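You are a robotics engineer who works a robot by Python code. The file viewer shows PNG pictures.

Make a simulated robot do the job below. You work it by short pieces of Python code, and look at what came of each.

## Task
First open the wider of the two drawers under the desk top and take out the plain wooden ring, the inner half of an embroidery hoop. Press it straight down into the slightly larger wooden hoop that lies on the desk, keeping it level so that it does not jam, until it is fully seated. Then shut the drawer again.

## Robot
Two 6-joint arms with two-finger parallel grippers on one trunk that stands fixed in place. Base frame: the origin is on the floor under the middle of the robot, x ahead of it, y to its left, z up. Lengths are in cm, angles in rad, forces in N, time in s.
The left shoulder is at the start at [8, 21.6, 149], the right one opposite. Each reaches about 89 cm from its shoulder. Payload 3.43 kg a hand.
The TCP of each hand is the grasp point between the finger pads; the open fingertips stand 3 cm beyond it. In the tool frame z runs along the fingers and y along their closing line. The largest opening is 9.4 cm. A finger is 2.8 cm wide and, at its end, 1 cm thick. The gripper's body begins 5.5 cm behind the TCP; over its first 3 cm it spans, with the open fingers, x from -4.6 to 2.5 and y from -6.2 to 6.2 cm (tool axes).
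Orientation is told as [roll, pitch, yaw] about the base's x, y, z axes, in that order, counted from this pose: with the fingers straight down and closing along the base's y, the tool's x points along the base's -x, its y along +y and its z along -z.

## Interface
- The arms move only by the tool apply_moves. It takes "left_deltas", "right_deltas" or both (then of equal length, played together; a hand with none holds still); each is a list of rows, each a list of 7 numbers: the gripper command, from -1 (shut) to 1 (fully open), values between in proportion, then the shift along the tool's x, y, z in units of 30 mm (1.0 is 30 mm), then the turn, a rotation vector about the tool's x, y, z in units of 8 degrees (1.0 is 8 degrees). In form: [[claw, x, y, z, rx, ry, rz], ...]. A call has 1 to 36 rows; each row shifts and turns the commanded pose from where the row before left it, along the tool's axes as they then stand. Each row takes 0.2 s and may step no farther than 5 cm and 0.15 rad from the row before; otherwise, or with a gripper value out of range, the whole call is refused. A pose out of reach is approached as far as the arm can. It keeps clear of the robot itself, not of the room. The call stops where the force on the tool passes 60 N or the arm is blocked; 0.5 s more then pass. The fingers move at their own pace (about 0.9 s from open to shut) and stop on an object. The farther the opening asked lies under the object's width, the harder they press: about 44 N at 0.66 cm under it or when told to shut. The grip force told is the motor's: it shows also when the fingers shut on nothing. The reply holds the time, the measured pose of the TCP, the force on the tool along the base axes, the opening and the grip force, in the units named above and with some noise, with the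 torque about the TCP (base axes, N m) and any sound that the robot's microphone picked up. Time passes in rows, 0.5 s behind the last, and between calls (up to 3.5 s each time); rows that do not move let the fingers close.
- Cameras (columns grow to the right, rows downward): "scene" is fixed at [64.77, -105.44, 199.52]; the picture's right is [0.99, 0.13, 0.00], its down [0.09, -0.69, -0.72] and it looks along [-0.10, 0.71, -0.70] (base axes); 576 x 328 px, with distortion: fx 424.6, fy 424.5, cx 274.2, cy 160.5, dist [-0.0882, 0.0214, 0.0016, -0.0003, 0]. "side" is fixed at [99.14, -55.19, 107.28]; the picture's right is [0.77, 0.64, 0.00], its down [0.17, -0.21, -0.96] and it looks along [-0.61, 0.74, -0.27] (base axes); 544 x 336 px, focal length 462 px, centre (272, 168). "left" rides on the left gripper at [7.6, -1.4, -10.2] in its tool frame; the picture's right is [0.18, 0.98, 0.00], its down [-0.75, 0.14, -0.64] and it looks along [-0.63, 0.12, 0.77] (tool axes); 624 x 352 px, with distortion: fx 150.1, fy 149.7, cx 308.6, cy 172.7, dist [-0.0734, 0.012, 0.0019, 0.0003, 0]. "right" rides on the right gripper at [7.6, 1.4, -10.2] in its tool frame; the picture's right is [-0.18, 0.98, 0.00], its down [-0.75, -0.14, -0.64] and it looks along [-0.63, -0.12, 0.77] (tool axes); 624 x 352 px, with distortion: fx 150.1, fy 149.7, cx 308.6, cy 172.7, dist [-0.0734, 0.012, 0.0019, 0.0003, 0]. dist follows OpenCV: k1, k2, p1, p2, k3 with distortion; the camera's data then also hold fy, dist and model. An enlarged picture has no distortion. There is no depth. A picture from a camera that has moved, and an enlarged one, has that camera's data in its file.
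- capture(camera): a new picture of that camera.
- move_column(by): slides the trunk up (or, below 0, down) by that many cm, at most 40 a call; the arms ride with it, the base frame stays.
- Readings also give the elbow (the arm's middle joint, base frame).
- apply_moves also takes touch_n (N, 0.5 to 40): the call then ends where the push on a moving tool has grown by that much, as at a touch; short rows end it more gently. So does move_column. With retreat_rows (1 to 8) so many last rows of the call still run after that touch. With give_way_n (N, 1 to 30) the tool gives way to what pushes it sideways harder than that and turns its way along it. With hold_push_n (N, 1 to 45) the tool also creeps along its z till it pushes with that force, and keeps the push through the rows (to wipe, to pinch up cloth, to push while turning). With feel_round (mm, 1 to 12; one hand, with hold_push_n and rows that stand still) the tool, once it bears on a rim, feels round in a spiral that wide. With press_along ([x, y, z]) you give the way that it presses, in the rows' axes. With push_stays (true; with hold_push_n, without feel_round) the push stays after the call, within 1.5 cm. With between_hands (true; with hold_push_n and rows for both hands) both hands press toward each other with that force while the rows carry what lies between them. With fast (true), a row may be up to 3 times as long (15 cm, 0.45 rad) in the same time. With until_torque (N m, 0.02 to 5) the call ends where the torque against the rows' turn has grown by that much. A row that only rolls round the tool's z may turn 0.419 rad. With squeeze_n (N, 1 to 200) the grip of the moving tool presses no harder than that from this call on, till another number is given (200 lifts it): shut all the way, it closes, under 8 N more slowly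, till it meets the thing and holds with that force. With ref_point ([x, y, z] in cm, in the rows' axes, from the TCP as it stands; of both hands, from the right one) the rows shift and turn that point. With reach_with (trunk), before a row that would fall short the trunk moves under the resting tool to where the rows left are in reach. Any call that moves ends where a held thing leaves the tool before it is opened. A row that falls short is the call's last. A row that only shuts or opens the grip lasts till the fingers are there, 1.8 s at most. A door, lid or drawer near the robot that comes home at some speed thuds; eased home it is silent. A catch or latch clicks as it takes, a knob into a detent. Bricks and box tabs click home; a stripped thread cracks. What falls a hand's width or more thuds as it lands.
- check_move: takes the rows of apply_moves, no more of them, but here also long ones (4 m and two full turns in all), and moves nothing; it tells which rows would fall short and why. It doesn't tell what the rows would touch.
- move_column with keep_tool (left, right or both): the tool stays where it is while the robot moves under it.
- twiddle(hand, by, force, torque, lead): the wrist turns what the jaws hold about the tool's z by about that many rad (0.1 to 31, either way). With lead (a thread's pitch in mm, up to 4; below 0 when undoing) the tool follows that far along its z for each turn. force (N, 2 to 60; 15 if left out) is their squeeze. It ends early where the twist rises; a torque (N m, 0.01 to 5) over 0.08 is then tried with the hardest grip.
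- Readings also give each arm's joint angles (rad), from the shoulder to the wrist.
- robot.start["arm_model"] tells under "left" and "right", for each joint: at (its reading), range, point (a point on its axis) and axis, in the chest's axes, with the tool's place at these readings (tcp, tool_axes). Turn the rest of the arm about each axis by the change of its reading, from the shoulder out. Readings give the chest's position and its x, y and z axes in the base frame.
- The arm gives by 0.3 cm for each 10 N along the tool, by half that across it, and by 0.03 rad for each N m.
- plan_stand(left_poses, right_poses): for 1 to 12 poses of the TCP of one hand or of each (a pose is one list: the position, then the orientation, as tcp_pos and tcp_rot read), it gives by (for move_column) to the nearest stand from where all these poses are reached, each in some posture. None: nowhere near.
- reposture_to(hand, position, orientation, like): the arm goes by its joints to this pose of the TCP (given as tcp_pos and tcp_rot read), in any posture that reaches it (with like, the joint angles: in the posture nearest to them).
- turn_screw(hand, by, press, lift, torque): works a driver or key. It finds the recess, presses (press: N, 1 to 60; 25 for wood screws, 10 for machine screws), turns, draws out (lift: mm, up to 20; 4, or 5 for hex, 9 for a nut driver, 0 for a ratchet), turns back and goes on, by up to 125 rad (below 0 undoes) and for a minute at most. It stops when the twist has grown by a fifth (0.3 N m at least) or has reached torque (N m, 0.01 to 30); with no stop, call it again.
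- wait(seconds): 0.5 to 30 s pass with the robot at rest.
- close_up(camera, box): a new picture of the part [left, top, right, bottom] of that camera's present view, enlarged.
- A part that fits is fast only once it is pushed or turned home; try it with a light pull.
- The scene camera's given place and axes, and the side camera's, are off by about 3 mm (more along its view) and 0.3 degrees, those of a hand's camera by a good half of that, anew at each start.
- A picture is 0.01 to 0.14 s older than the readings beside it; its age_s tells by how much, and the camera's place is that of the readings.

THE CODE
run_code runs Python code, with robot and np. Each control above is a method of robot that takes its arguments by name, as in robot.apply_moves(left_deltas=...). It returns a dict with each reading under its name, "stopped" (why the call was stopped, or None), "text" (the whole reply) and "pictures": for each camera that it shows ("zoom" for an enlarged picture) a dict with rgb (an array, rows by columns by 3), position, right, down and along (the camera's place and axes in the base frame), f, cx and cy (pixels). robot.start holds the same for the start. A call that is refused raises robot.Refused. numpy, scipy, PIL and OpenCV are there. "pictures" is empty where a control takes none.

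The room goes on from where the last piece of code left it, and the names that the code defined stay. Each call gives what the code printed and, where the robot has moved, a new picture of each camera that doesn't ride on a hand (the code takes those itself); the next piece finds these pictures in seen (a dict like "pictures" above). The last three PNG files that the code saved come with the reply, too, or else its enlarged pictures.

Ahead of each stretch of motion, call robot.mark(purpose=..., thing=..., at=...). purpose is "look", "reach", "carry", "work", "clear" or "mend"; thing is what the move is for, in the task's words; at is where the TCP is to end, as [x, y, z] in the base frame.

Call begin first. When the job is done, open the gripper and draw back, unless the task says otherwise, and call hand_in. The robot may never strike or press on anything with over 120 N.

Request:
begin()

```text
The code runs in /workdir/runs/start0.
time_s: 0.0
left_tcp_pos: [52.94, 38.27, 106.18]
left_tcp_rot: [0.002, 0.001, -0.001]
left_ft_force: [-0.2, 0.2, 0.0]
left_ft_torque: [0.03, -0.03, 0.0]
left_opening: 9.4
left_gripper_force: 0.1
left_joint angles: [0.353, 0.398, 0.0, 1.6, 0.0, -1.998, -0.353]
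left_elbow: [24.48, 27.96, 117.14]
right_tcp_pos: [52.74, -6.43, 96.3]
right_tcp_rot: [0.001, -0.001, 0.0]
right_ft_force: [-0.2, 0.5, 0.7]
right_ft_torque: [0.01, -0.02, -0.01]
right_opening: 9.41
right_gripper_force: 0.1
right_joint angles: [-0.325, 0.33, 0.0, 1.389, 0.0, -1.717, 0.323]
right_elbow: [22.17, -16.71, 115.55]
trunk travel left (down, up): [-82.1, 1.9]
chest position: [0.06, -0.02, 149.05]
chest axes: [[1.0, 0.0004, -0.0003], [-0.0004, 1.0, -0.0001], [0.0003, 0.0001, 1.0]]
at 0 s; pictures: scene, side
```

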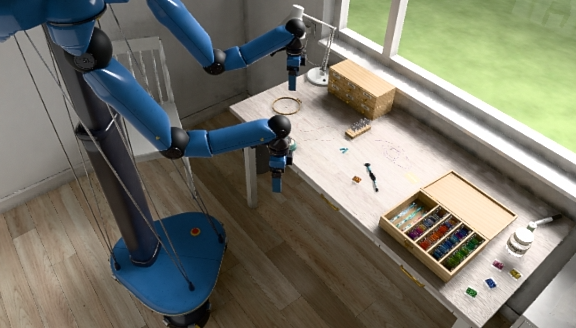

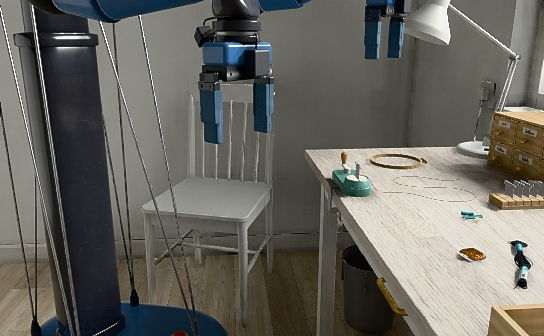

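```python
from PIL import Image
import cv2, json
print(robot.start.keys())
print(robot.start['arm_model'])
def save(p,name,scale=1):
    im=Image.fromarray(np.asarray(p['rgb']).astype(np.uint8))
    if scale!=1: im=im.resize((int(im.width*scale),int(im.height*scale)),Image.LANCZOS)
    im.save(name)
for k,p in robot.start['pictures'].items():
    print(k,{a:b for a,b in p.items() if a!='rgb'})
    save(p,k+'.png',2.5)
r=robot.capture(camera='right'); print(r['pictures'].keys())
save(r['pictures']['right'],'right.png',2)
print({a:b for a,b in r['pictures']['right'].items() if a!='rgb'})
```

```text
dict_keys(['stopped', 'text', 'time_s', 'left_tcp_pos', 'left_tcp_rot', 'left_ft_force', 'left_ft_torque', 'left_opening', 'left_gripper_force', 'left_joint angles', 'left_elbow', 'right_tcp_pos', 'right_tcp_rot', 'right_ft_force', 'right_ft_torque', 'right_opening', 'right_gripper_force', 'right_joint angles', 'right_elbow', 'trunk travel left (down, up)', 'chest position', 'chest axes', 'pictures', 'arm_model'])
{'left': {'at': [0.35238, 0.39794, 0.0, 1.60029, 0.0, -1.99823, -0.35203], 'range': [[-1.8675, 1.8675], [-1.15192, 2.16421], [0.0, 0.0], [0.03491, 2.56563], [-2.86234, 2.86234], [-2.00713, 2.00713], [-3.00197, 3.00197]], 'point': [[7.96, 21.55, 10.21], [7.96, 21.55, 0.02], [11.92, 23.01, -10.0], [24.36, 27.58, -31.95], [34.48, 31.3, -31.1], [52.92, 38.08, -22.14], [52.92, 38.08, -29.14]], 'axis': [[-0.0003, -0.0001, 1.0], [0.3451, -0.9386, 0.0], [0.0, 0.0, 0.0], [0.3451, -0.9386, 0.0], [-0.854, -0.314, -0.4148], [0.3451, -0.9386, 0.0], [-0.0003, -0.0002, 1.0]], 'slides': [False, False, False, False, False, False, False], 'tcp': [52.92, 38.08, -42.64], 'tool_axes': [[-1.0, -0.0004, -0.0003], [-0.0004, 1.0, 0.0002], [0.0003, 0.0002, -1.0]]}, 'right': {'at': [-0.32411,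 0.32917, 0.0, 1.38876, 0.0, -1.71793, 0.32376], 'range': [[-1.8675, 1.8675], [-1.15192, 2.16421], [0.0, 0.0], [0.03491, 2.56563], [-2.86234, 2.86234], [-2.00713, 2.00713], [-3.00197, 3.00197]], 'point': [[7.96, -21.57, 10.21], [7.96, -21.57, 0.02], [11.3, -20.45, -10.27], [22.4, -16.72, -33.07], [32.44, -13.35, -35.24], [52.69, -6.55, -32.07], [52.69, -6.55, -39.07]], 'axis': [[0.0003, 0.0001, -1.0], [0.3185, -0.9479, 0.0], [0.0, 0.0, 0.0], [0.3185, -0.9479, 0.0], [0.9377, 0.315, 0.1469], [0.3184, -0.9479, 0.0001], [0.0003, 0.0, -1.0]], 'slides': [False, False, False, False, False, False, False], 'tcp': [52.7, -6.55, -52.57], 'tool_axes': [[-1.0, -0.0004, -0.0003], [-0.0004, 1.0, 0.0], [0.0003, 0.0, -1.0]]}}
scene {'position': array([  64.77, -105.44,  199.52]), 'right': array([0.9909, 0.1348, 0.    ]), 'down': array([ 0.0938, -0.6892, -0.7185]), 'along': array([-0.0968,  0.7119, -0.6956]), 'f': 424.6, 'cx': 274.2, 'cy': 160.5, 'fy': 424.5, 'dist': array([-0.0882,  0.0214,  0.0016, -0.0003,  0.    ]), 'model': 'radial', 'age_s': 0.102}
right {'position': array([ 45.14,  -4.97, 106.62]), 'right': array([ 0.1841,  0.9829, -0.0018]), 'down': array([ 0.7533, -0.14  ,  0.6426]), 'along': array([ 0.6314, -0.1197, -0.7662]), 'f': 150.1, 'cx': 308.6, 'cy': 172.7, 'fy': 149.7, 'dist': array([-0.0734,  0.012 ,  0.0019,  0.0003,  0.    ]), 'model': 'radial', 'age_s': 0.033}
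left {'position': array([ 45.3 ,  36.64, 116.48]), 'right': array([-1.837e-01,  9.830e-01,  4.000e-04]), 'down': array([0.754 , 0.1405, 0.6417]), 'along': array([ 0.6307,  0.1182, -0.767 ]), 'f': 150.1, 'cx': 308.6, 'cy': 172.7, 'fy': 149.7, 'dist': array([-0.0734,  0.012 ,  0.0019,  0.0003,  0.    ]), 'model': 'radial', 'age_s': 0.026}
side {'position': array([ 99.14, -55.19, 107.28]), 'right': array([0.7711, 0.6367, 0.    ]), 'down': array([ 0.1725, -0.2089, -0.9626]), 'along': array([-0.6128,  0.7423, -0.2709]), 'f': 461.6, 'cx': 272.0, 'cy': 168.0, 'age_s': 0.1}
dict_keys(['right'])
{'position': array([ 45.14,  -4.97, 106.62]), 'right': array([ 0.1841,  0.9829, -0.0018]), 'down': array([ 0.7533, -0.14  ,  0.6426]), 'along': array([ 0.6314, -0.1197, -0.7662]), 'f': 150.1, 'cx': 308.6, 'cy': 172.7, 'fy': 149.7, 'dist': array([-0.0734,  0.012 ,  0.0019,  0.0003,  0.    ]), 'model': 'radial', 'age_s': 0.033}
at 0 s; pictures: left.png, side.png, right.png
```

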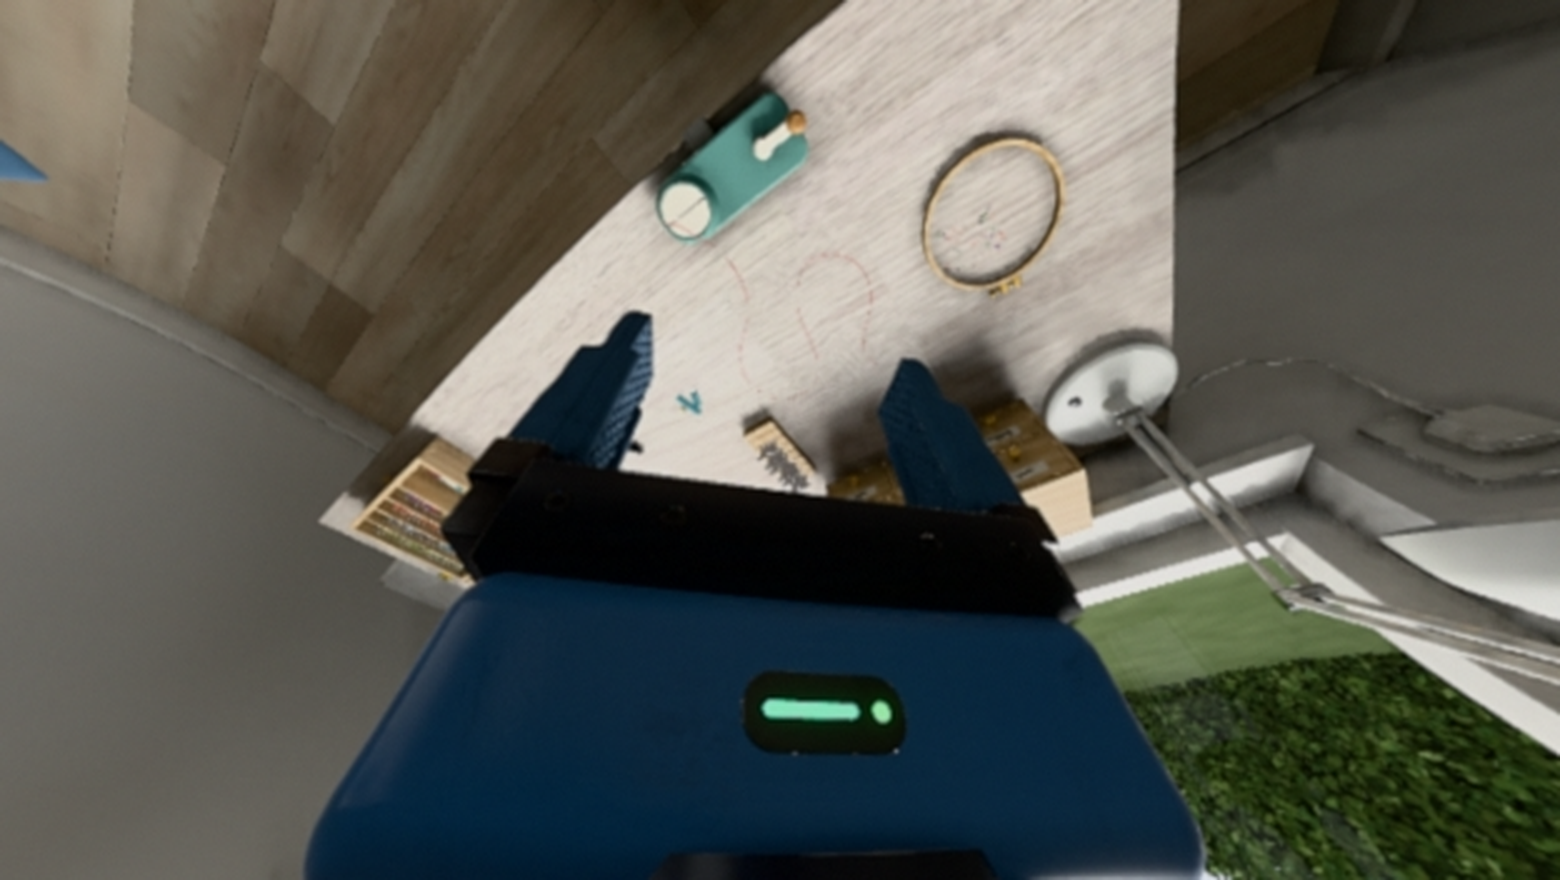

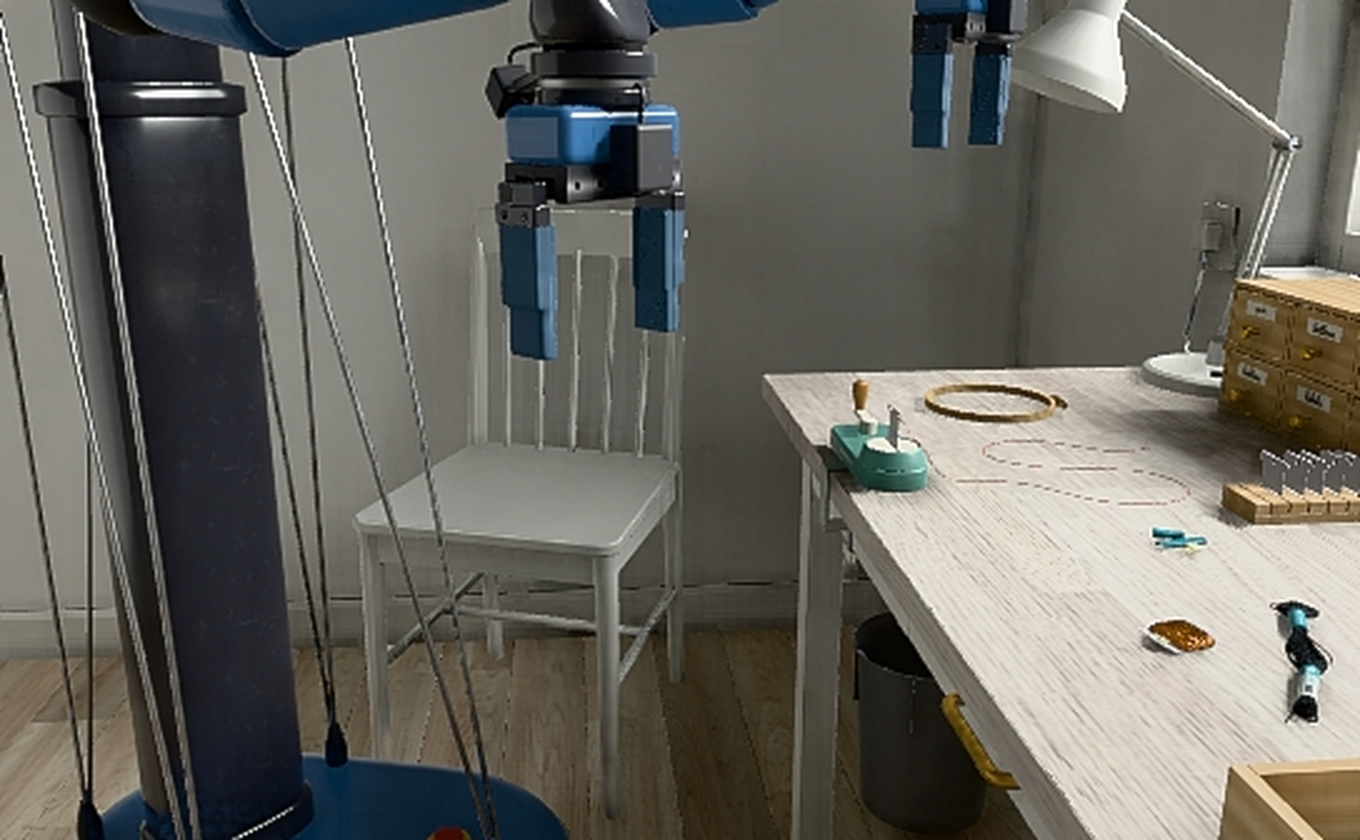

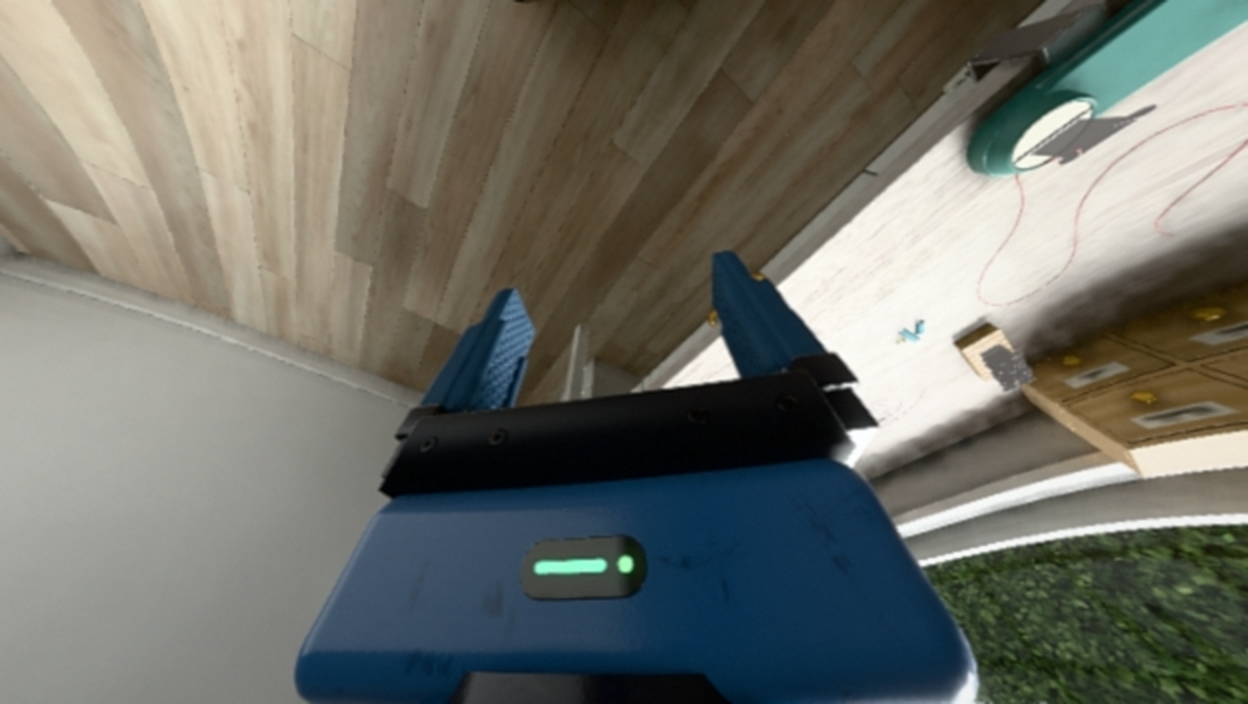

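```python
def zoom(cam,box,name):
    r=robot.close_up(camera=cam,box=box)
    p=r['pictures']['zoom']
    save(p,name)
    return p
zs1=zoom('scene',[220,80,450,300],'z1.png')
zs2=zoom('scene',[290,160,386,240],'z2.png')
zs3=zoom('scene',[365,225,485,325],'z3.png')
print({a:b for a,b in zs1.items() if a!='rgb'}, zs1['rgb'].shape, zs2['rgb'].shape)
```

```text
{'position': array([  64.77, -105.44,  199.52]), 'right': array([0.9909, 0.1348, 0.    ]), 'down': array([ 0.0938, -0.6892, -0.7185]), 'along': array([-0.0968,  0.7119, -0.6956]), 'f': 616.2, 'cx': 196.9, 'cy': 119.3, 'age_s': 0.102} (326, 576, 3) (326, 576, 3)
at 0 s; pictures: z1.png, z2.png, z3.png
```

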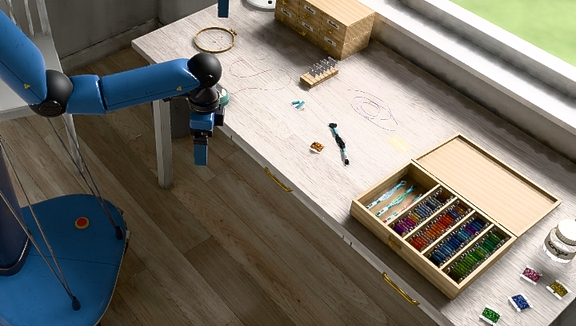

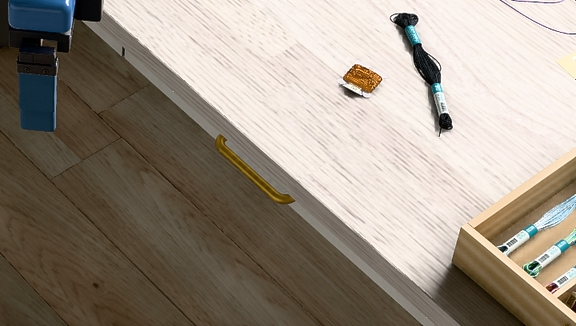

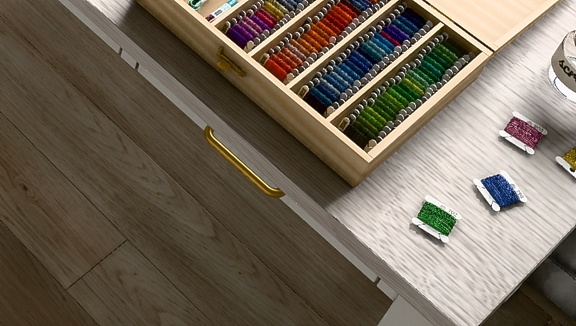

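View /workdir/runs/start0/scene.png

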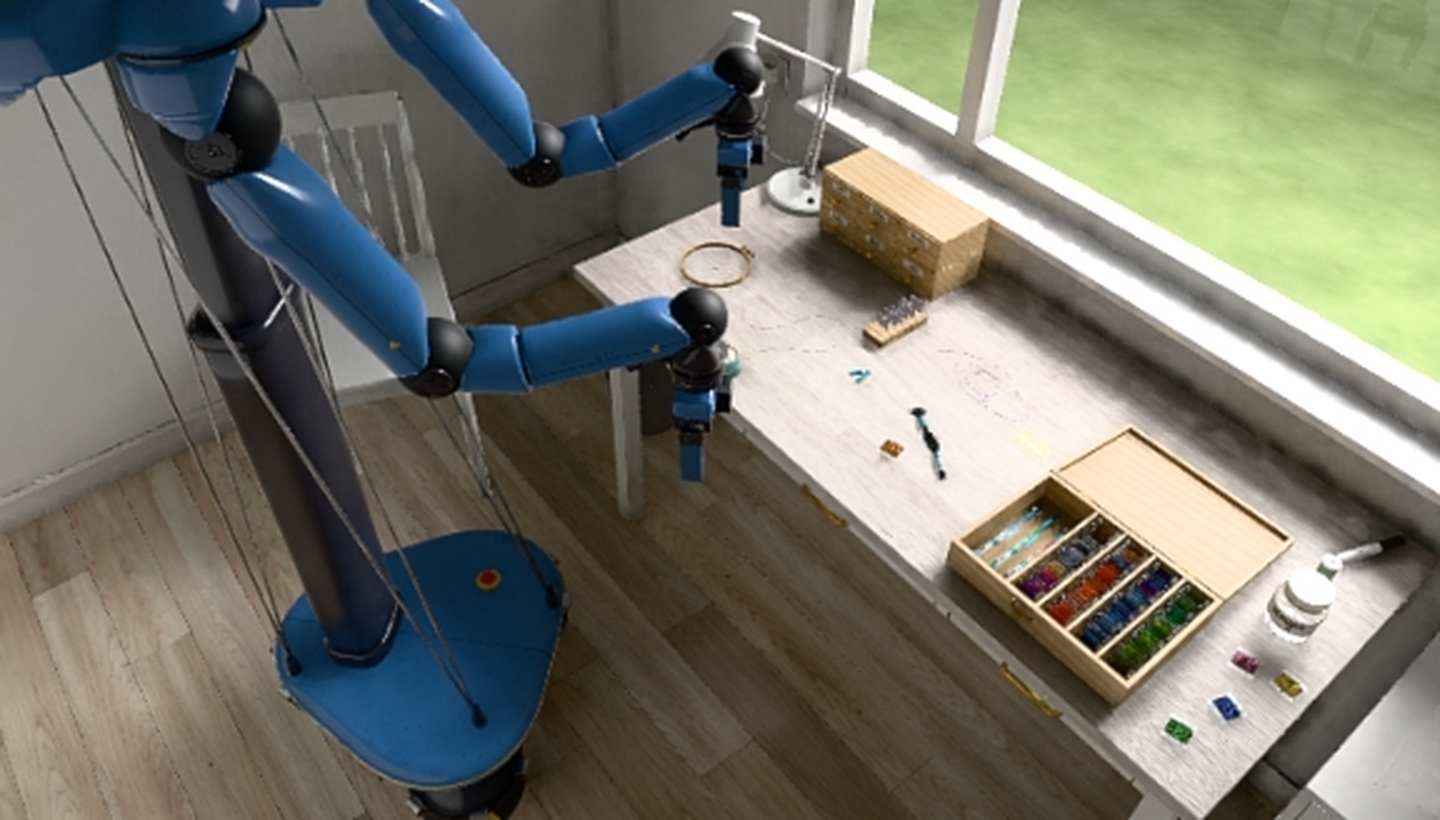

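```python
def ray(p,u,v):
    f=p['f']; fy=p.get('fy',f)
    if 'dist' in p and p['dist'] is not None:
        K=np.array([[f,0,p['cx']],[0,fy,p['cy']],[0,0,1.]])
        crit=(cv2.TERM_CRITERIA_COUNT|cv2.TERM_CRITERIA_EPS,100,1e-9)
        x,y=cv2.undistortPointsIter(np.array([[[u,v]]],float),K,np.array(p['dist'],float),None,None,crit)[0,0]
    else:
        x=(u-p['cx'])/f; y=(v-p['cy'])/fy
    d=np.array(p['right'])*x+np.array(p['down'])*y+np.array(p['along'])
    return np.array(p['position'],float), d/np.linalg.norm(d)
def proj(p,P):
    P=np.atleast_2d(P)-np.array(p['position'])
    z=P@np.array(p['along']); x=P@np.array(p['right'])/z; y=P@np.array(p['down'])/z
    if 'dist' in p and p['dist'] is not None:
        k1,k2,p1,p2,k3=p['dist']; r2=x*x+y*y; s=1+k1*r2+k2*r2**2+k3*r2**3
        x,y=x*s+2*p1*x*y+p2*(r2+2*x*x), y*s+p1*(r2+2*y*y)+2*p2*x*y
    return np.stack([p['cx']+p['f']*x,p['cy']+p.get('fy',p['f'])*y],1)
def onz(p,u,v,z):
    o,d=ray(p,u,v); return o+d*(z-o[2])/d[2]
def tri(*obs):
    A=np.zeros((3,3));b=np.zeros(3);R=[]
    for p,u,v in obs:
        o,d=ray(p,u,v); M=np.eye(3)-np.outer(d,d); A+=M; b+=M@o; R.append((M,o))
    X=np.linalg.solve(A,b)
    return X,[round(float(np.linalg.norm(M@(X-o))),2) for M,o in R]
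np.set_printoptions(precision=2,suppress=True)
def zoom(cam,box,name,scale=2):
    r=robot.close_up(camera=cam,box=box)
    p=r['pictures']['zoom']
    save(p,name,scale)
    return p
h_scene=zoom('scene',[305,185,355,218],'z1.png')
h_side=zoom('side',[350,265,440,325],'z2.png')
w_side=zoom('side',[290,135,440,230],'z3.png')
for p in (h_scene,h_side,w_side): print(p['f'],p['cx'],p['cy'],p['rgb'].shape)
```

```text
4167.6 -261.8 -240.5 (326, 576, 3)
2584.8 -416.8 -543.2 (336, 544, 3)
1632.5 -56.9 116.7 (336, 544, 3)
at 0 s; pictures: z1.png, z2.png, z3.png
```

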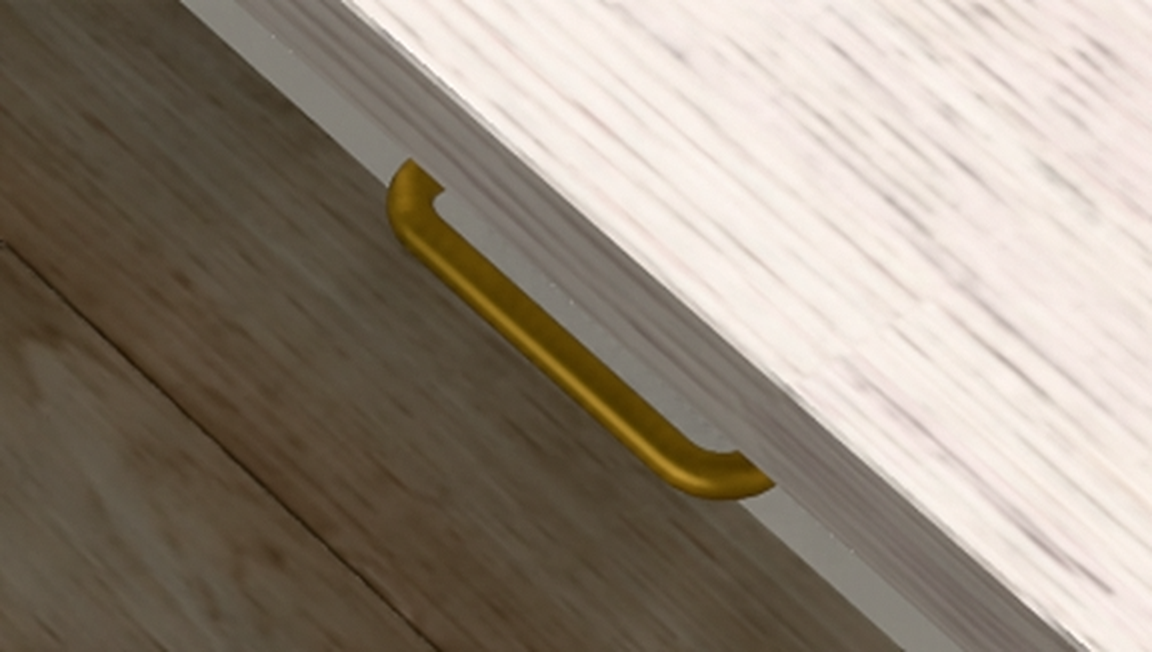

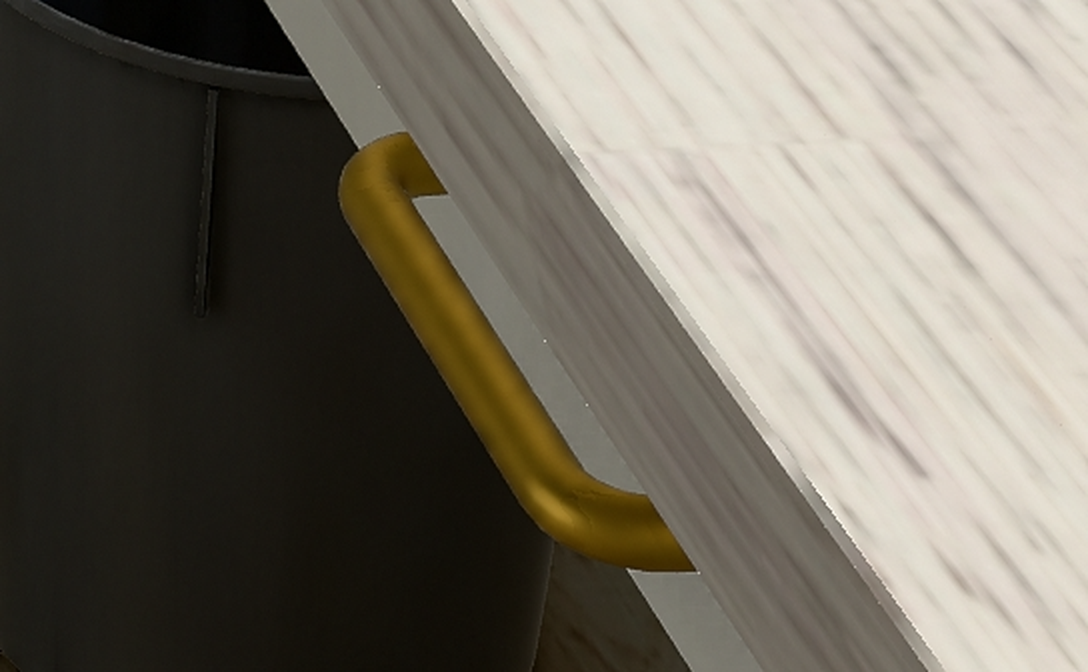

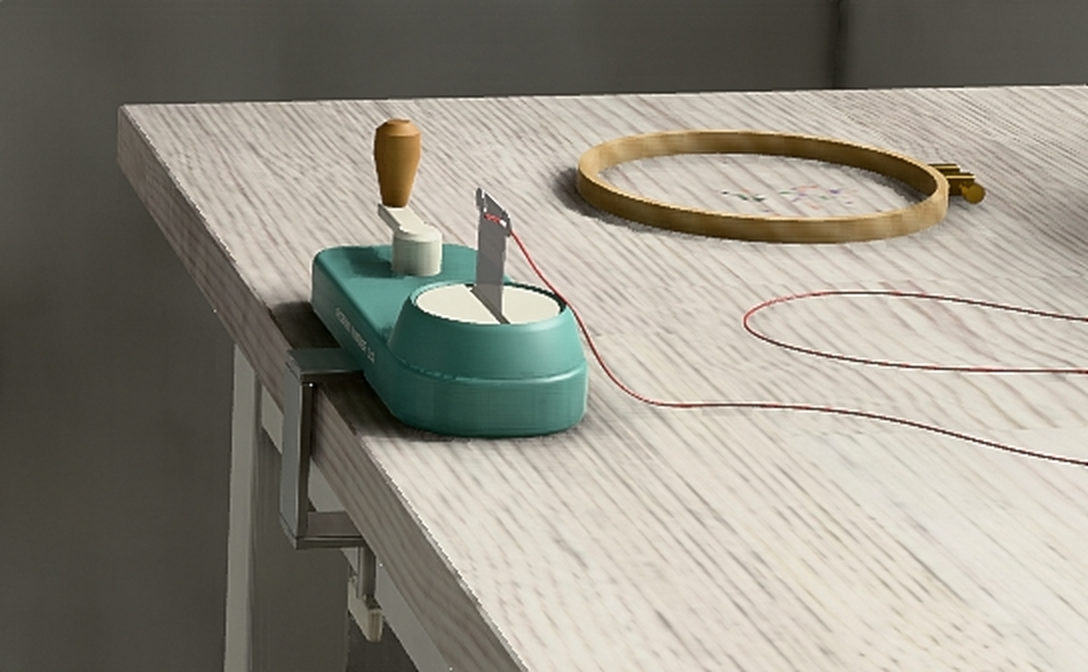

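```python
print('handle far bend',tri((h_scene,412/2,218/2),(h_side,372/2,190/2)))
print('handle near bend',tri((h_scene,692/2,470/2),(h_side,560/2,505/2)))
print('grain spot',tri((h_scene,1110/2,590/2),(h_side,925/2,475/2)))
w_scene=zoom('scene',[222,85,312,135],'z1.png')
o_scene=zoom('scene',[264,92,312,119],'z2.png')
o_left=zoom('left',[340,45,460,125],'z3.png')
```

```text
handle far bend (array([68.48, 11.3 , 67.27]), [0.32, 0.32])
handle near bend (array([74.47,  5.13, 67.37]), [0.37, 0.37])
grain spot (array([81.91, -2.76, 74.67]), [0.29, 0.29])
at 0 s; pictures: z1.png, z2.png, z3.png
```

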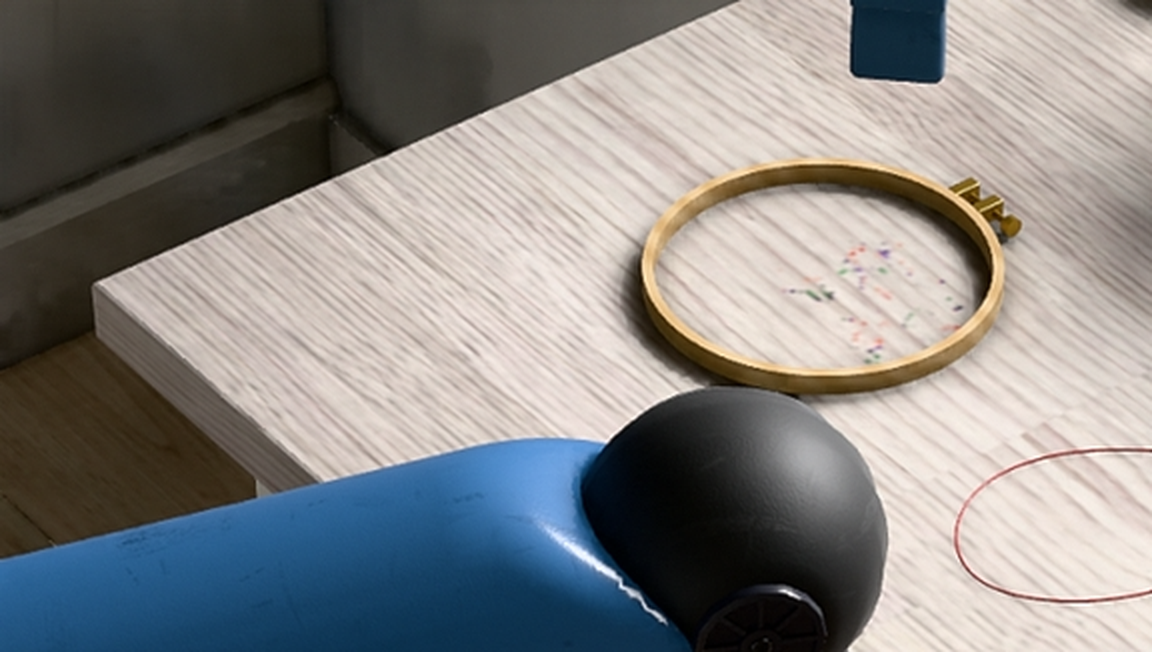

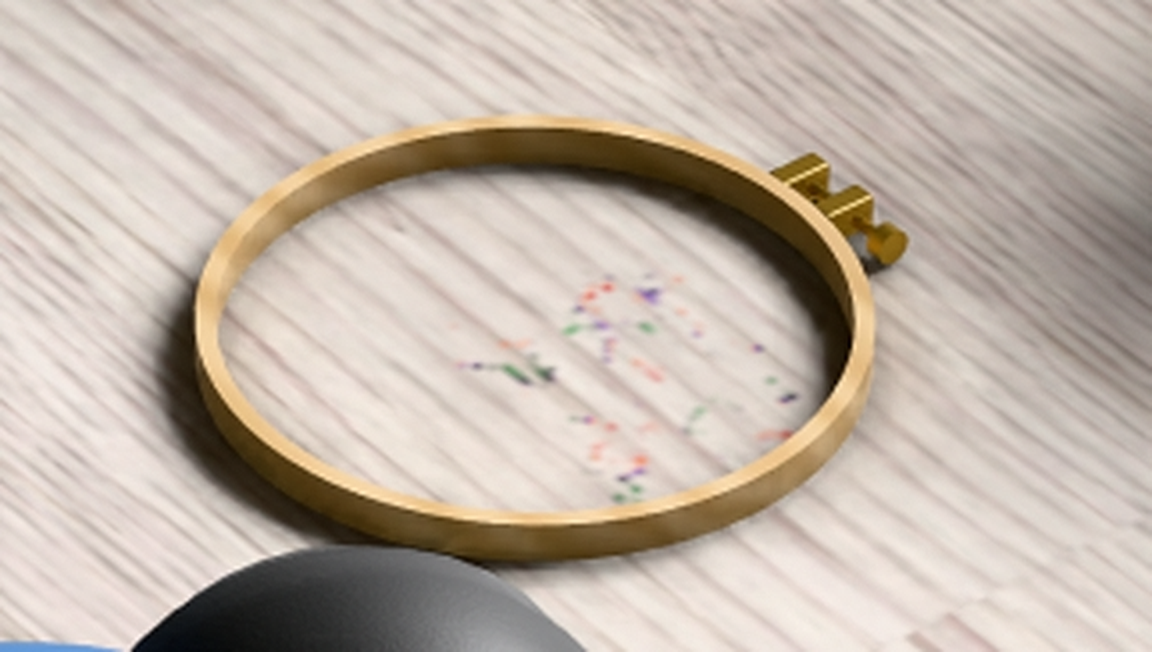

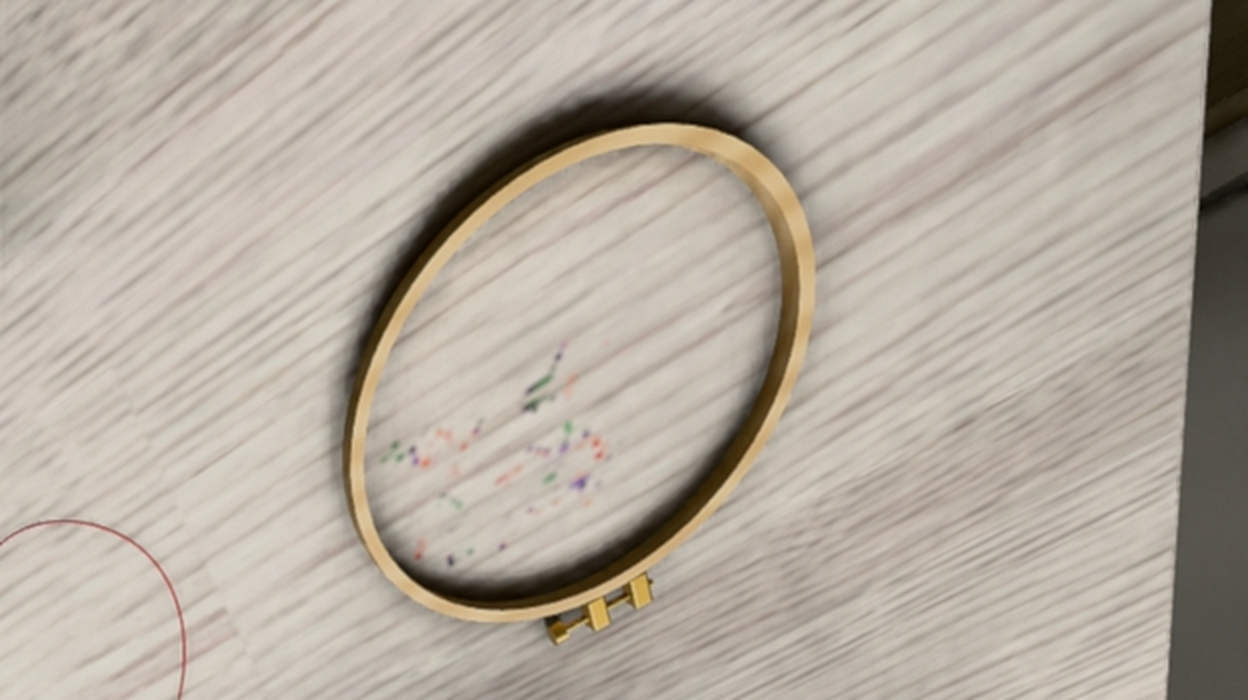

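```python
print('purple',tri((o_scene,650/2,295/2),(o_left,580/2,484/2)))
print('dark',tri((o_scene,789/2,398/2),(o_left,451/2,561/2)))
print('red',tri((o_scene,641/2,460/2),(o_left,425/2,463/2)))
print('corner',tri((w_scene,96/2,286/2),(w_side,121/2,106/2)))
Z=75
def circ(P):
    P=np.array(P)[:,:2]; A=np.c_[2*P,np.ones(len(P))]; s=np.linalg.lstsq(A,(P**2).sum(1),rcond=None)[0]
    r=np.sqrt(s[2]+s[0]**2+s[1]**2); return s[:2],r,np.abs(np.linalg.norm(P-s[:2],axis=1)-r).max()
for z in (75.5,76):
    print(circ([onz(o_scene,u/2,v/2,z) for u,v in [(195,320),(540,115),(875,320),(540,524)]]), circ([onz(o_scene,u/2,v/2,z) for u,v in [(216,320),(540,127),(854,320),(540,511)]]))
    print(circ([onz(o_left,u/2,v/2,z) for u,v in [(665,123),(815,280),(500,622),(349,470)]]))
print('edge', [onz(h_scene,u/2,v/2,74.8) for u,v in [(348,0),(1090,650)]], onz(w_scene,48,143,74.8))
print('edge side',[onz(h_side,u/2,v/2,74.8) for u,v in [(462,0),(945,670)]], onz(w_side,121/2,53,74.8))
print('gaps', onz(zs2,123,52,65),onz(zs3,121,51,65),onz(zs3,137,66,65),onz(zs3,377,280,65))
print('handle2', onz(zs3,208,133,67.3),onz(zs3,275,194,67.3))
r_edge=zoom('right',[340,0,580,180],'z1.png')
r_edge2=zoom('right',[320,110,420,190],'z2.png')
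```

```text
purple (array([50.14, 61.47, 75.58]), [0.26, 0.26])
dark (array([53.25, 58.5 , 75.49]), [0.28, 0.28])
red (array([50.53, 55.98, 75.6 ]), [0.28, 0.28])
corner (array([20.62, 56.07, 74.89]), [0.3, 0.3])
(array([48.12, 60.78]), np.float64(6.891737113893004), np.float64(0.0002970352120472697)) (array([48.12, 60.77]), np.float64(6.468605131749244), np.float64(0.002637010318938593))
(array([47.8 , 59.74]), np.float64(6.962496866622768), np.float64(0.006292345964849844))
(array([48.18, 60.11]), np.float64(6.86395233275332), np.float64(0.0002958376826276421)) (array([48.18, 60.1 ]), np.float64(6.442526252812247), np.float64(0.0026263789268119453))
(array([47.77, 59.46]), np.float64(6.877546929255384), np.float64(0.006215572587956686))
edge [array([66.84, 10.68, 74.8 ]), array([81.72, -4.09, 74.8 ])] [20.71 56.57 74.8 ]
edge side [array([72.83,  3.7 , 74.8 ]), array([83.45, -6.83, 74.8 ])] [20.62 55.64 74.8 ]
gaps [57.42 25.86 65.  ] [90.09 -6.61 65.  ] [91.94 -8.56 65.  ] [116.07 -32.58  65.  ]
handle2 [ 99.11 -18.34  67.3 ] [105.78 -25.14  67.3 ]
at 0 s; pictures: z1.png, z2.png
```

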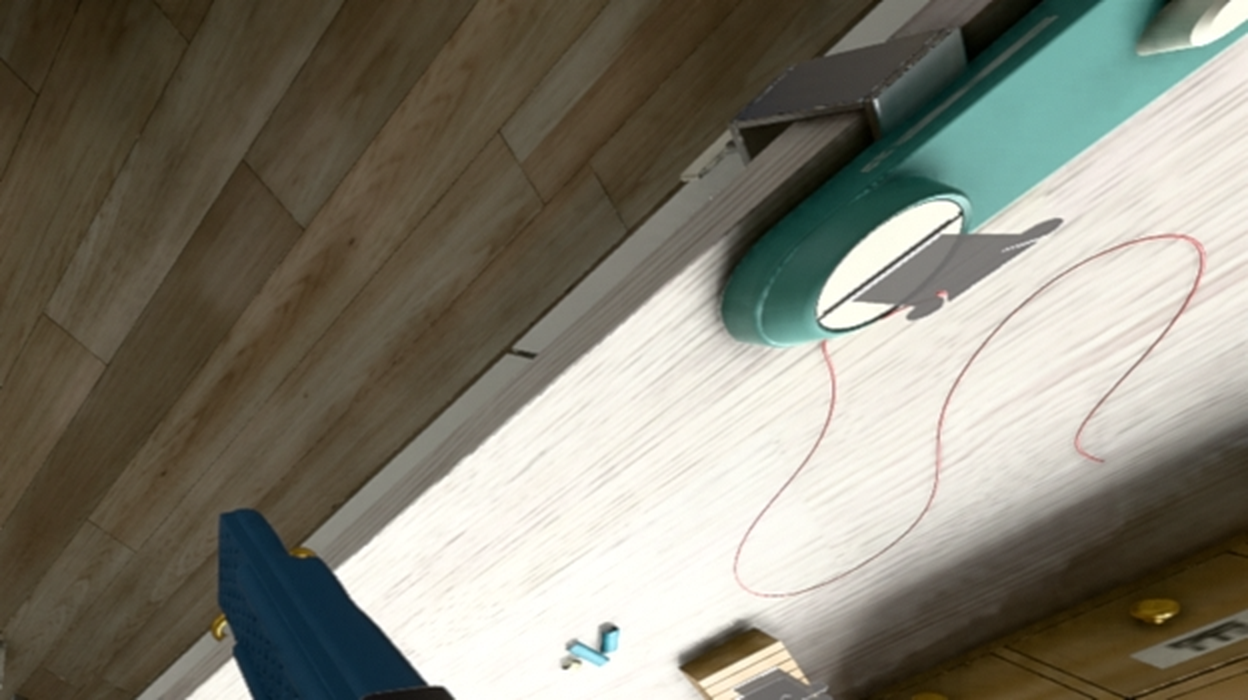

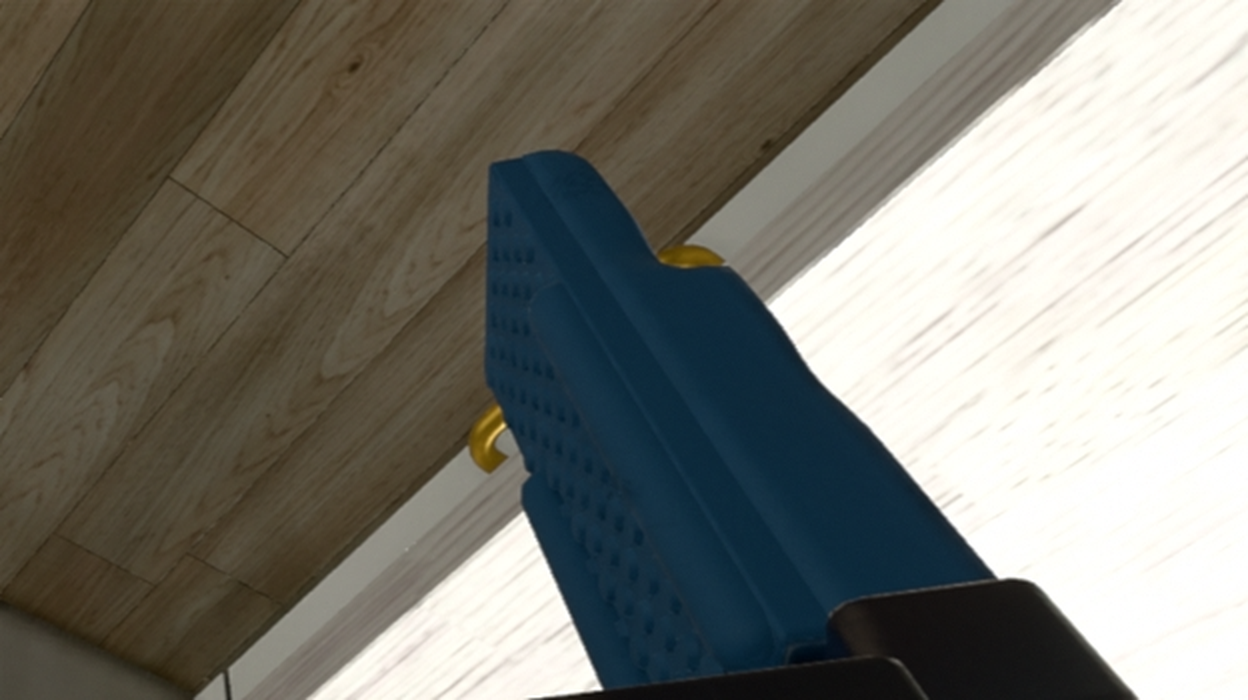

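```python
full={c:robot.capture(camera=c)['pictures'][c] for c in ('scene','side','left','right')}
def zoom_at(cam,P,half,name=None,scale=2,base=None):
    p=base if base is not None else robot.capture(camera=cam)['pictures'][cam]
    H,W=p['rgb'].shape[:2]
    P=np.array(P,float)
    pts=proj(p,[P+np.array(d)*half for d in [(1,0,0),(-1,0,0),(0,1,0),(0,-1,0),(.7,.7,0),(-.7,.7,0),(.7,-.7,0),(-.7,-.7,0)]])
    l,t=pts.min(0); r_,b=pts.max(0)
    box=[float(max(0,l)),float(max(0,t)),float(min(W,r_)),float(min(H,b))]
    box=[int(np.floor(box[0])),int(np.floor(box[1])),int(np.ceil(box[2])),int(np.ceil(box[3]))]
    z=robot.close_up(camera=cam,box=box)['pictures']['zoom']
    if name: save(z,name,scale)
    return z
def rect(p,C,half,z,s=20):
    n=int(2*half*s); g=(np.arange(n)+.5)/s-half
    X,Y=np.meshgrid(C[0]+g,C[1]-g)
    uv=proj(p,np.c_[X.ravel(),Y.ravel(),np.full(X.size,z)]).reshape(n,n,2).astype(np.float32)-0.5
    return cv2.remap(np.asarray(p['rgb']).astype(np.uint8),uv[...,0],uv[...,1],cv2.INTER_CUBIC)
spots=[(49,59),(32,55),(58,44),(62,24),(73,12),(72,28),(42,72)]
Zs={}
rows=[]
for c in full:
    row=[]
    for S in spots:
        try:
            z=zoom_at(c,[*S,75],6,base=full[c]); Zs[c,S]=z
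            row.append(rect(z,S,5,75))
        except Exception as e:
            row.append(np.zeros((200,200,3),np.uint8)); print(c,S,str(e)[:80])
    rows.append(np.hstack(row))
Image.fromarray(np.vstack(rows)).save('m.png')
```

```text
right (49, 59) 812 is not a number from 0 to 624
right (32, 55) 6134 is not a number from 0 to 624
right (42, 72) 4084 is not a number from 0 to 624
at 0 s; pictures: m.png
```

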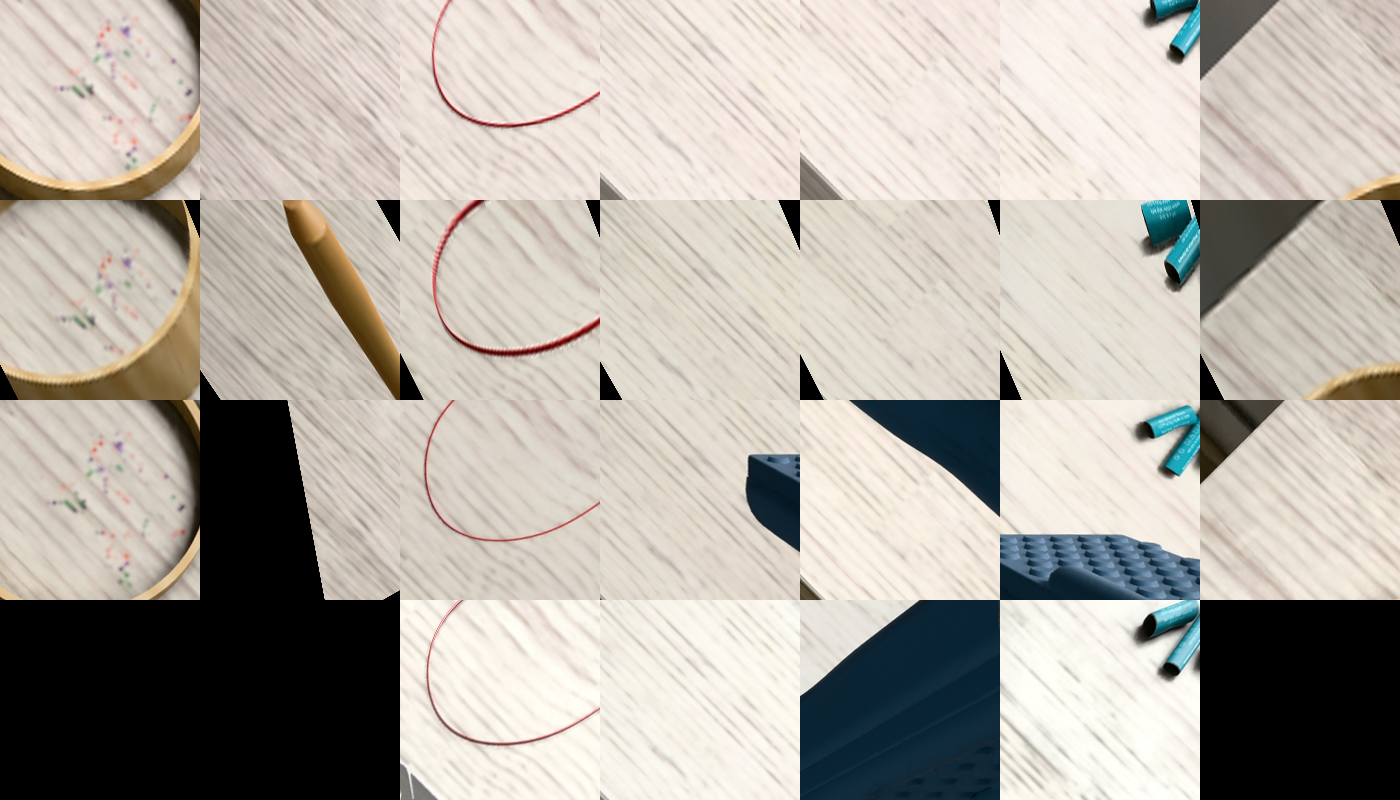

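```python
from scipy.optimize import least_squares
from scipy.spatial.transform import Rotation as Rot
def hp(im):
    g=cv2.cvtColor(im,cv2.COLOR_RGB2GRAY).astype(np.float32)
    g=cv2.GaussianBlur(g,(0,0),1.2)
    return np.clip(g-cv2.GaussianBlur(g,(0,0),6),-15,15)
def match(pa,Ca,pb,Cb,z=75,th=2.0,sr=2.5,s=20):
    T=hp(rect(pa,Ca,th,z,s)); I=hp(rect(pb,Cb,th+sr,z,s))
    M=cv2.matchTemplate(I,T,cv2.TM_CCOEFF_NORMED); _,mx,_,(x,y)=cv2.minMaxLoc(M)
    dx=dy=0
    if 0<x<M.shape[1]-1 and 0<y<M.shape[0]-1:
        gx=(M[y,x+1]-M[y,x-1])/2; gy=(M[y+1,x]-M[y-1,x])/2
        Hs=np.array([[M[y,x+1]-2*M[y,x]+M[y,x-1],(M[y+1,x+1]-M[y+1,x-1]-M[y-1,x+1]+M[y-1,x-1])/4],[0,M[y+1,x]-2*M[y,x]+M[y-1,x]]]);Hs[1,0]=Hs[0,1]
        try: dx,dy=np.clip(-np.linalg.solve(Hs,[gx,gy]),-1,1)
        except: pass
    P=np.array([Cb[0]+(x+dx)/s-sr,Cb[1]-((y+dy)/s-sr),z])
    return mx,P
feats=[];obs=[]
for S in spots:
    for off in [(0,0),(2,2),(-2,-2),(2,-2),(-2,2)]:
        if S==(49,59) and off not in [(0,0),(-2,2)]: continue
        if S==(72,28) and off==(2,2): continue
        if S==(42,72) and off in[(-2,2),(2,-2)]: continue
        C=np.array(S)+off; o=[('scene',Zs['scene',S],proj(Zs['scene',S],[*C,75])[0])]
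        for c in ('side','left','right'):
            if (c,S) in Zs:
                mx,P=match(Zs['scene',S],C,Zs[c,S],C)
                if mx>0.8: o.append((c,Zs[c,S],proj(Zs[c,S],P)[0]))
        if len(o)>1:
            feats.append(C.astype(float)); obs+= [(len(feats)-1,*a) for a in o]
print(len(feats),{c:sum(o[1]==c for o in obs) for c in full})
CAMS=['scene','side','left','right']
def corr(p,e):
    q=dict(p); B=np.stack([p['right'],p['down'],p['along']],1)
    B2=B@Rot.from_rotvec(e[3:]).as_matrix()
    q['position']=np.array(p['position'])+B@e[:3]; q['right'],q['down'],q['along']=B2.T
    return q
sig={'scene':[.3,.3,.5]+[.0052]*3,'side':[.3,.3,.5]+[.0052]*3,'left':[.2,.2,.3]+[.003]*3,'right':[.2,.2,.3]+[.003]*3}
def res(x):
    E={c:x[6*i:6*i+6] for i,c in enumerate(CAMS)}; z=x[24]; F=x[25:].reshape(-1,2); r=[]
    for c in CAMS: r+=list(E[c]/sig[c])
    for i,c,p,uv in obs:
        r+=list((onz(corr(p,E[c]),*uv,z)[:2]-F[i])/0.03)
    return np.array(r)
x0=np.r_[np.zeros(24),75,np.ravel(feats)]
sol=least_squares(res,x0,x_scale=np.r_[np.ravel([sig[c] for c in CAMS]),np.ones(len(x0)-24)*.3])
CE={c:sol.x[6*i:6*i+6] for i,c in enumerate(CAMS)}; ZD=sol.x[24]
print(ZD,{c:(CE[c]/sig[c]).round(1) for c in CAMS},np.std(sol.fun[24:])*.03,np.abs(sol.fun[24:]).max()*.03)
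hs,hd=corr(h_scene,CE['scene']),corr(h_side,CE['side'])
print('far',tri((hs,412/2,218/2),(hd,372/2,190/2)),'near',tri((hs,692/2,470/2),(hd,560/2,505/2)))
ed=[onz(hs,u/2,v/2,ZD) for u,v in [(348,0),(1090,650)]]+[onz(hd,u/2,v/2,ZD) for u,v in [(462,0),(945,670)]]+[onz(corr(w_scene,CE['scene']),48,143,ZD)]
print(ed)
print(circ([onz(corr(o_scene,CE['scene']),u/2,v/2,ZD+1) for u,v in [(195,320),(540,115),(875,320),(540,524)]]),circ([onz(corr(o_left,CE['left']),u/2,v/2,ZD+1) for u,v in [(665,123),(815,280),(500,622),(349,470)]]))
```

```text
26 {'scene': 26, 'side': 26, 'left': 21, 'right': 14}
75.916015348703 {'scene': array([  2.7, -14.7,   7.9,  -5.4,  -0.9,   2.9]), 'side': array([ 0.9, -3.5,  4. , -0.7, -0.6,  1.9]), 'left': array([-13.1,  -5.9,   4.6,  -7.6,   1.6,   0. ]), 'right': array([ 2.1, -0.2,  0.6, -2.9, -5.2,  1.6])} 0.17089553133227328 1.2382200235846703
far (array([68.08,  9.94, 68.71]), [0.05, 0.05]) near (array([73.84,  3.99, 68.83]), [0.0, 0.0])
[array([66.34,  9.27, 75.92]), array([80.67, -4.91, 75.92]), array([72.3 ,  3.38, 75.92]), array([82.56, -6.75, 75.92]), array([22.32, 52.93, 75.92])]
(array([48.79, 55.88]), np.float64(6.46532968698419), np.float64(0.1223118489166124)) (array([48.87, 55.76]), np.float64(6.456072436364556), np.float64(0.01781911579240436))
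at 0 s; pictures: none, as the robot has not moved
```

```python
for i,c,p,uv in obs:
    if c!='scene': print(i,c,feats[i],onz(p,*uv,75)[:2]-feats[i],end=' | ')
```

```text
0 side [49. 59.] [ 0.05 -1.51] | 0 left [49. 59.] [-0.37 -0.71] | 1 side [47. 61.] [ 0.08 -1.54] | 1 left [47. 61.] [-0.36 -0.71] | 2 side [30. 53.] [ 0.26 -1.39] | 2 left [30. 53.] [-1.19  0.15] | 3 side [30. 57.] [ 0.21 -1.39] | 3 left [30. 57.] [-2.    0.59] | 4 side [58. 44.] [-0.02 -1.35] | 4 left [58. 44.] [-0.35 -0.71] | 4 right [58. 44.] [-0.33 -0.91] | 5 side [60. 46.] [-0.01 -1.44] | 5 left [60. 46.] [-0.38 -0.69] | 5 right [60. 46.] [-0.36 -0.98] | 6 side [56. 42.] [ 0.04 -1.36] | 6 left [56. 42.] [-0.37 -0.7 ] | 6 right [56. 42.] [-0.28 -0.9 ] | 7 side [60. 42.] [-0.01 -1.38] | 7 left [60. 42.] [-0.37 -0.71] | 7 right [60. 42.] [-0.33 -0.94] | 8 side [56. 46.] [ 0.1  -1.47] | 8 left [56. 46.] [-0.4  -0.66] | 8 right [56. 46.] [-0.3  -0.95] | 9 side [62. 24.] [ 0.03 -1.2 ] | 9 left [62. 24.] [-0.4  -0.68] | 9 right [62. 24.] [-0.33 -0.7 ] | 10 side [64. 26.] [ 0.05 -1.26] | 10 left [64. 26.] [-2.29  1.21] | 10 right [64. 26.] [-0.31 -0.76] | 11 side [60. 22.] [ 0.08 -1.19] | 11 left [60. 22.] [-0.4  -0.67] | 11 right [60. 22.] [-0.3  -0.67] | 12 side [64. 22.] [ 0.05 -1.23] | 12 right [64. 22.] [-0.31 -0.74] | 13 side [60. 26.] [ 0.06 -1.23] | 13 left [60. 26.] [-0.41 -0.66] | 13 right [60. 26.] [-0.31 -0.72] | 14 side [73. 12.] [-0.03 -1.1 ] | 14 left [73. 12.] [-0.4  -0.71] | 15 side [75. 14.] [-0.05 -1.14] | 16 side [71. 10.] [-0.   -1.08] | 16 left [71. 10.] [-0.4  -0.71] | 17 side [75. 10.] [-0.05 -1.09] | 17 left [75. 10.] [-0.4  -0.73] | 18 side [71. 14.] [-0.03 -1.1 ] | 18 left [71. 14.] [-0.4  -0.71] | 19 side [72. 28.] [-0.03 -1.31] | 19 right [72. 28.] [-0.39 -0.82] | 20 side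 [70. 26.] [ 0.06 -1.33] | 20 right [70. 26.] [-0.35 -0.78] | 21 side [74. 26.] [-0.04 -1.3 ] | 21 right [74. 26.] [-0.4  -0.81] | 22 side [70. 30.] [-0.01 -1.34] | 22 left [70. 30.] [-0.4  -0.71] | 22 right [70. 30.] [-0.37 -0.85] | 23 side [42. 72.] [ 0.17 -1.74] | 23 left [42. 72.] [-0.39 -0.66] | 24 side [44. 74.] [ 0.21 -1.83] | 24 left [44. 74.] [-0.36 -0.7 ] | 25 side [40. 70.] [ 0.19 -1.68] | 25 left [40. 70.] [-0.38 -0.65] |
at 0 s; pictures: none, as the robot has not moved
```

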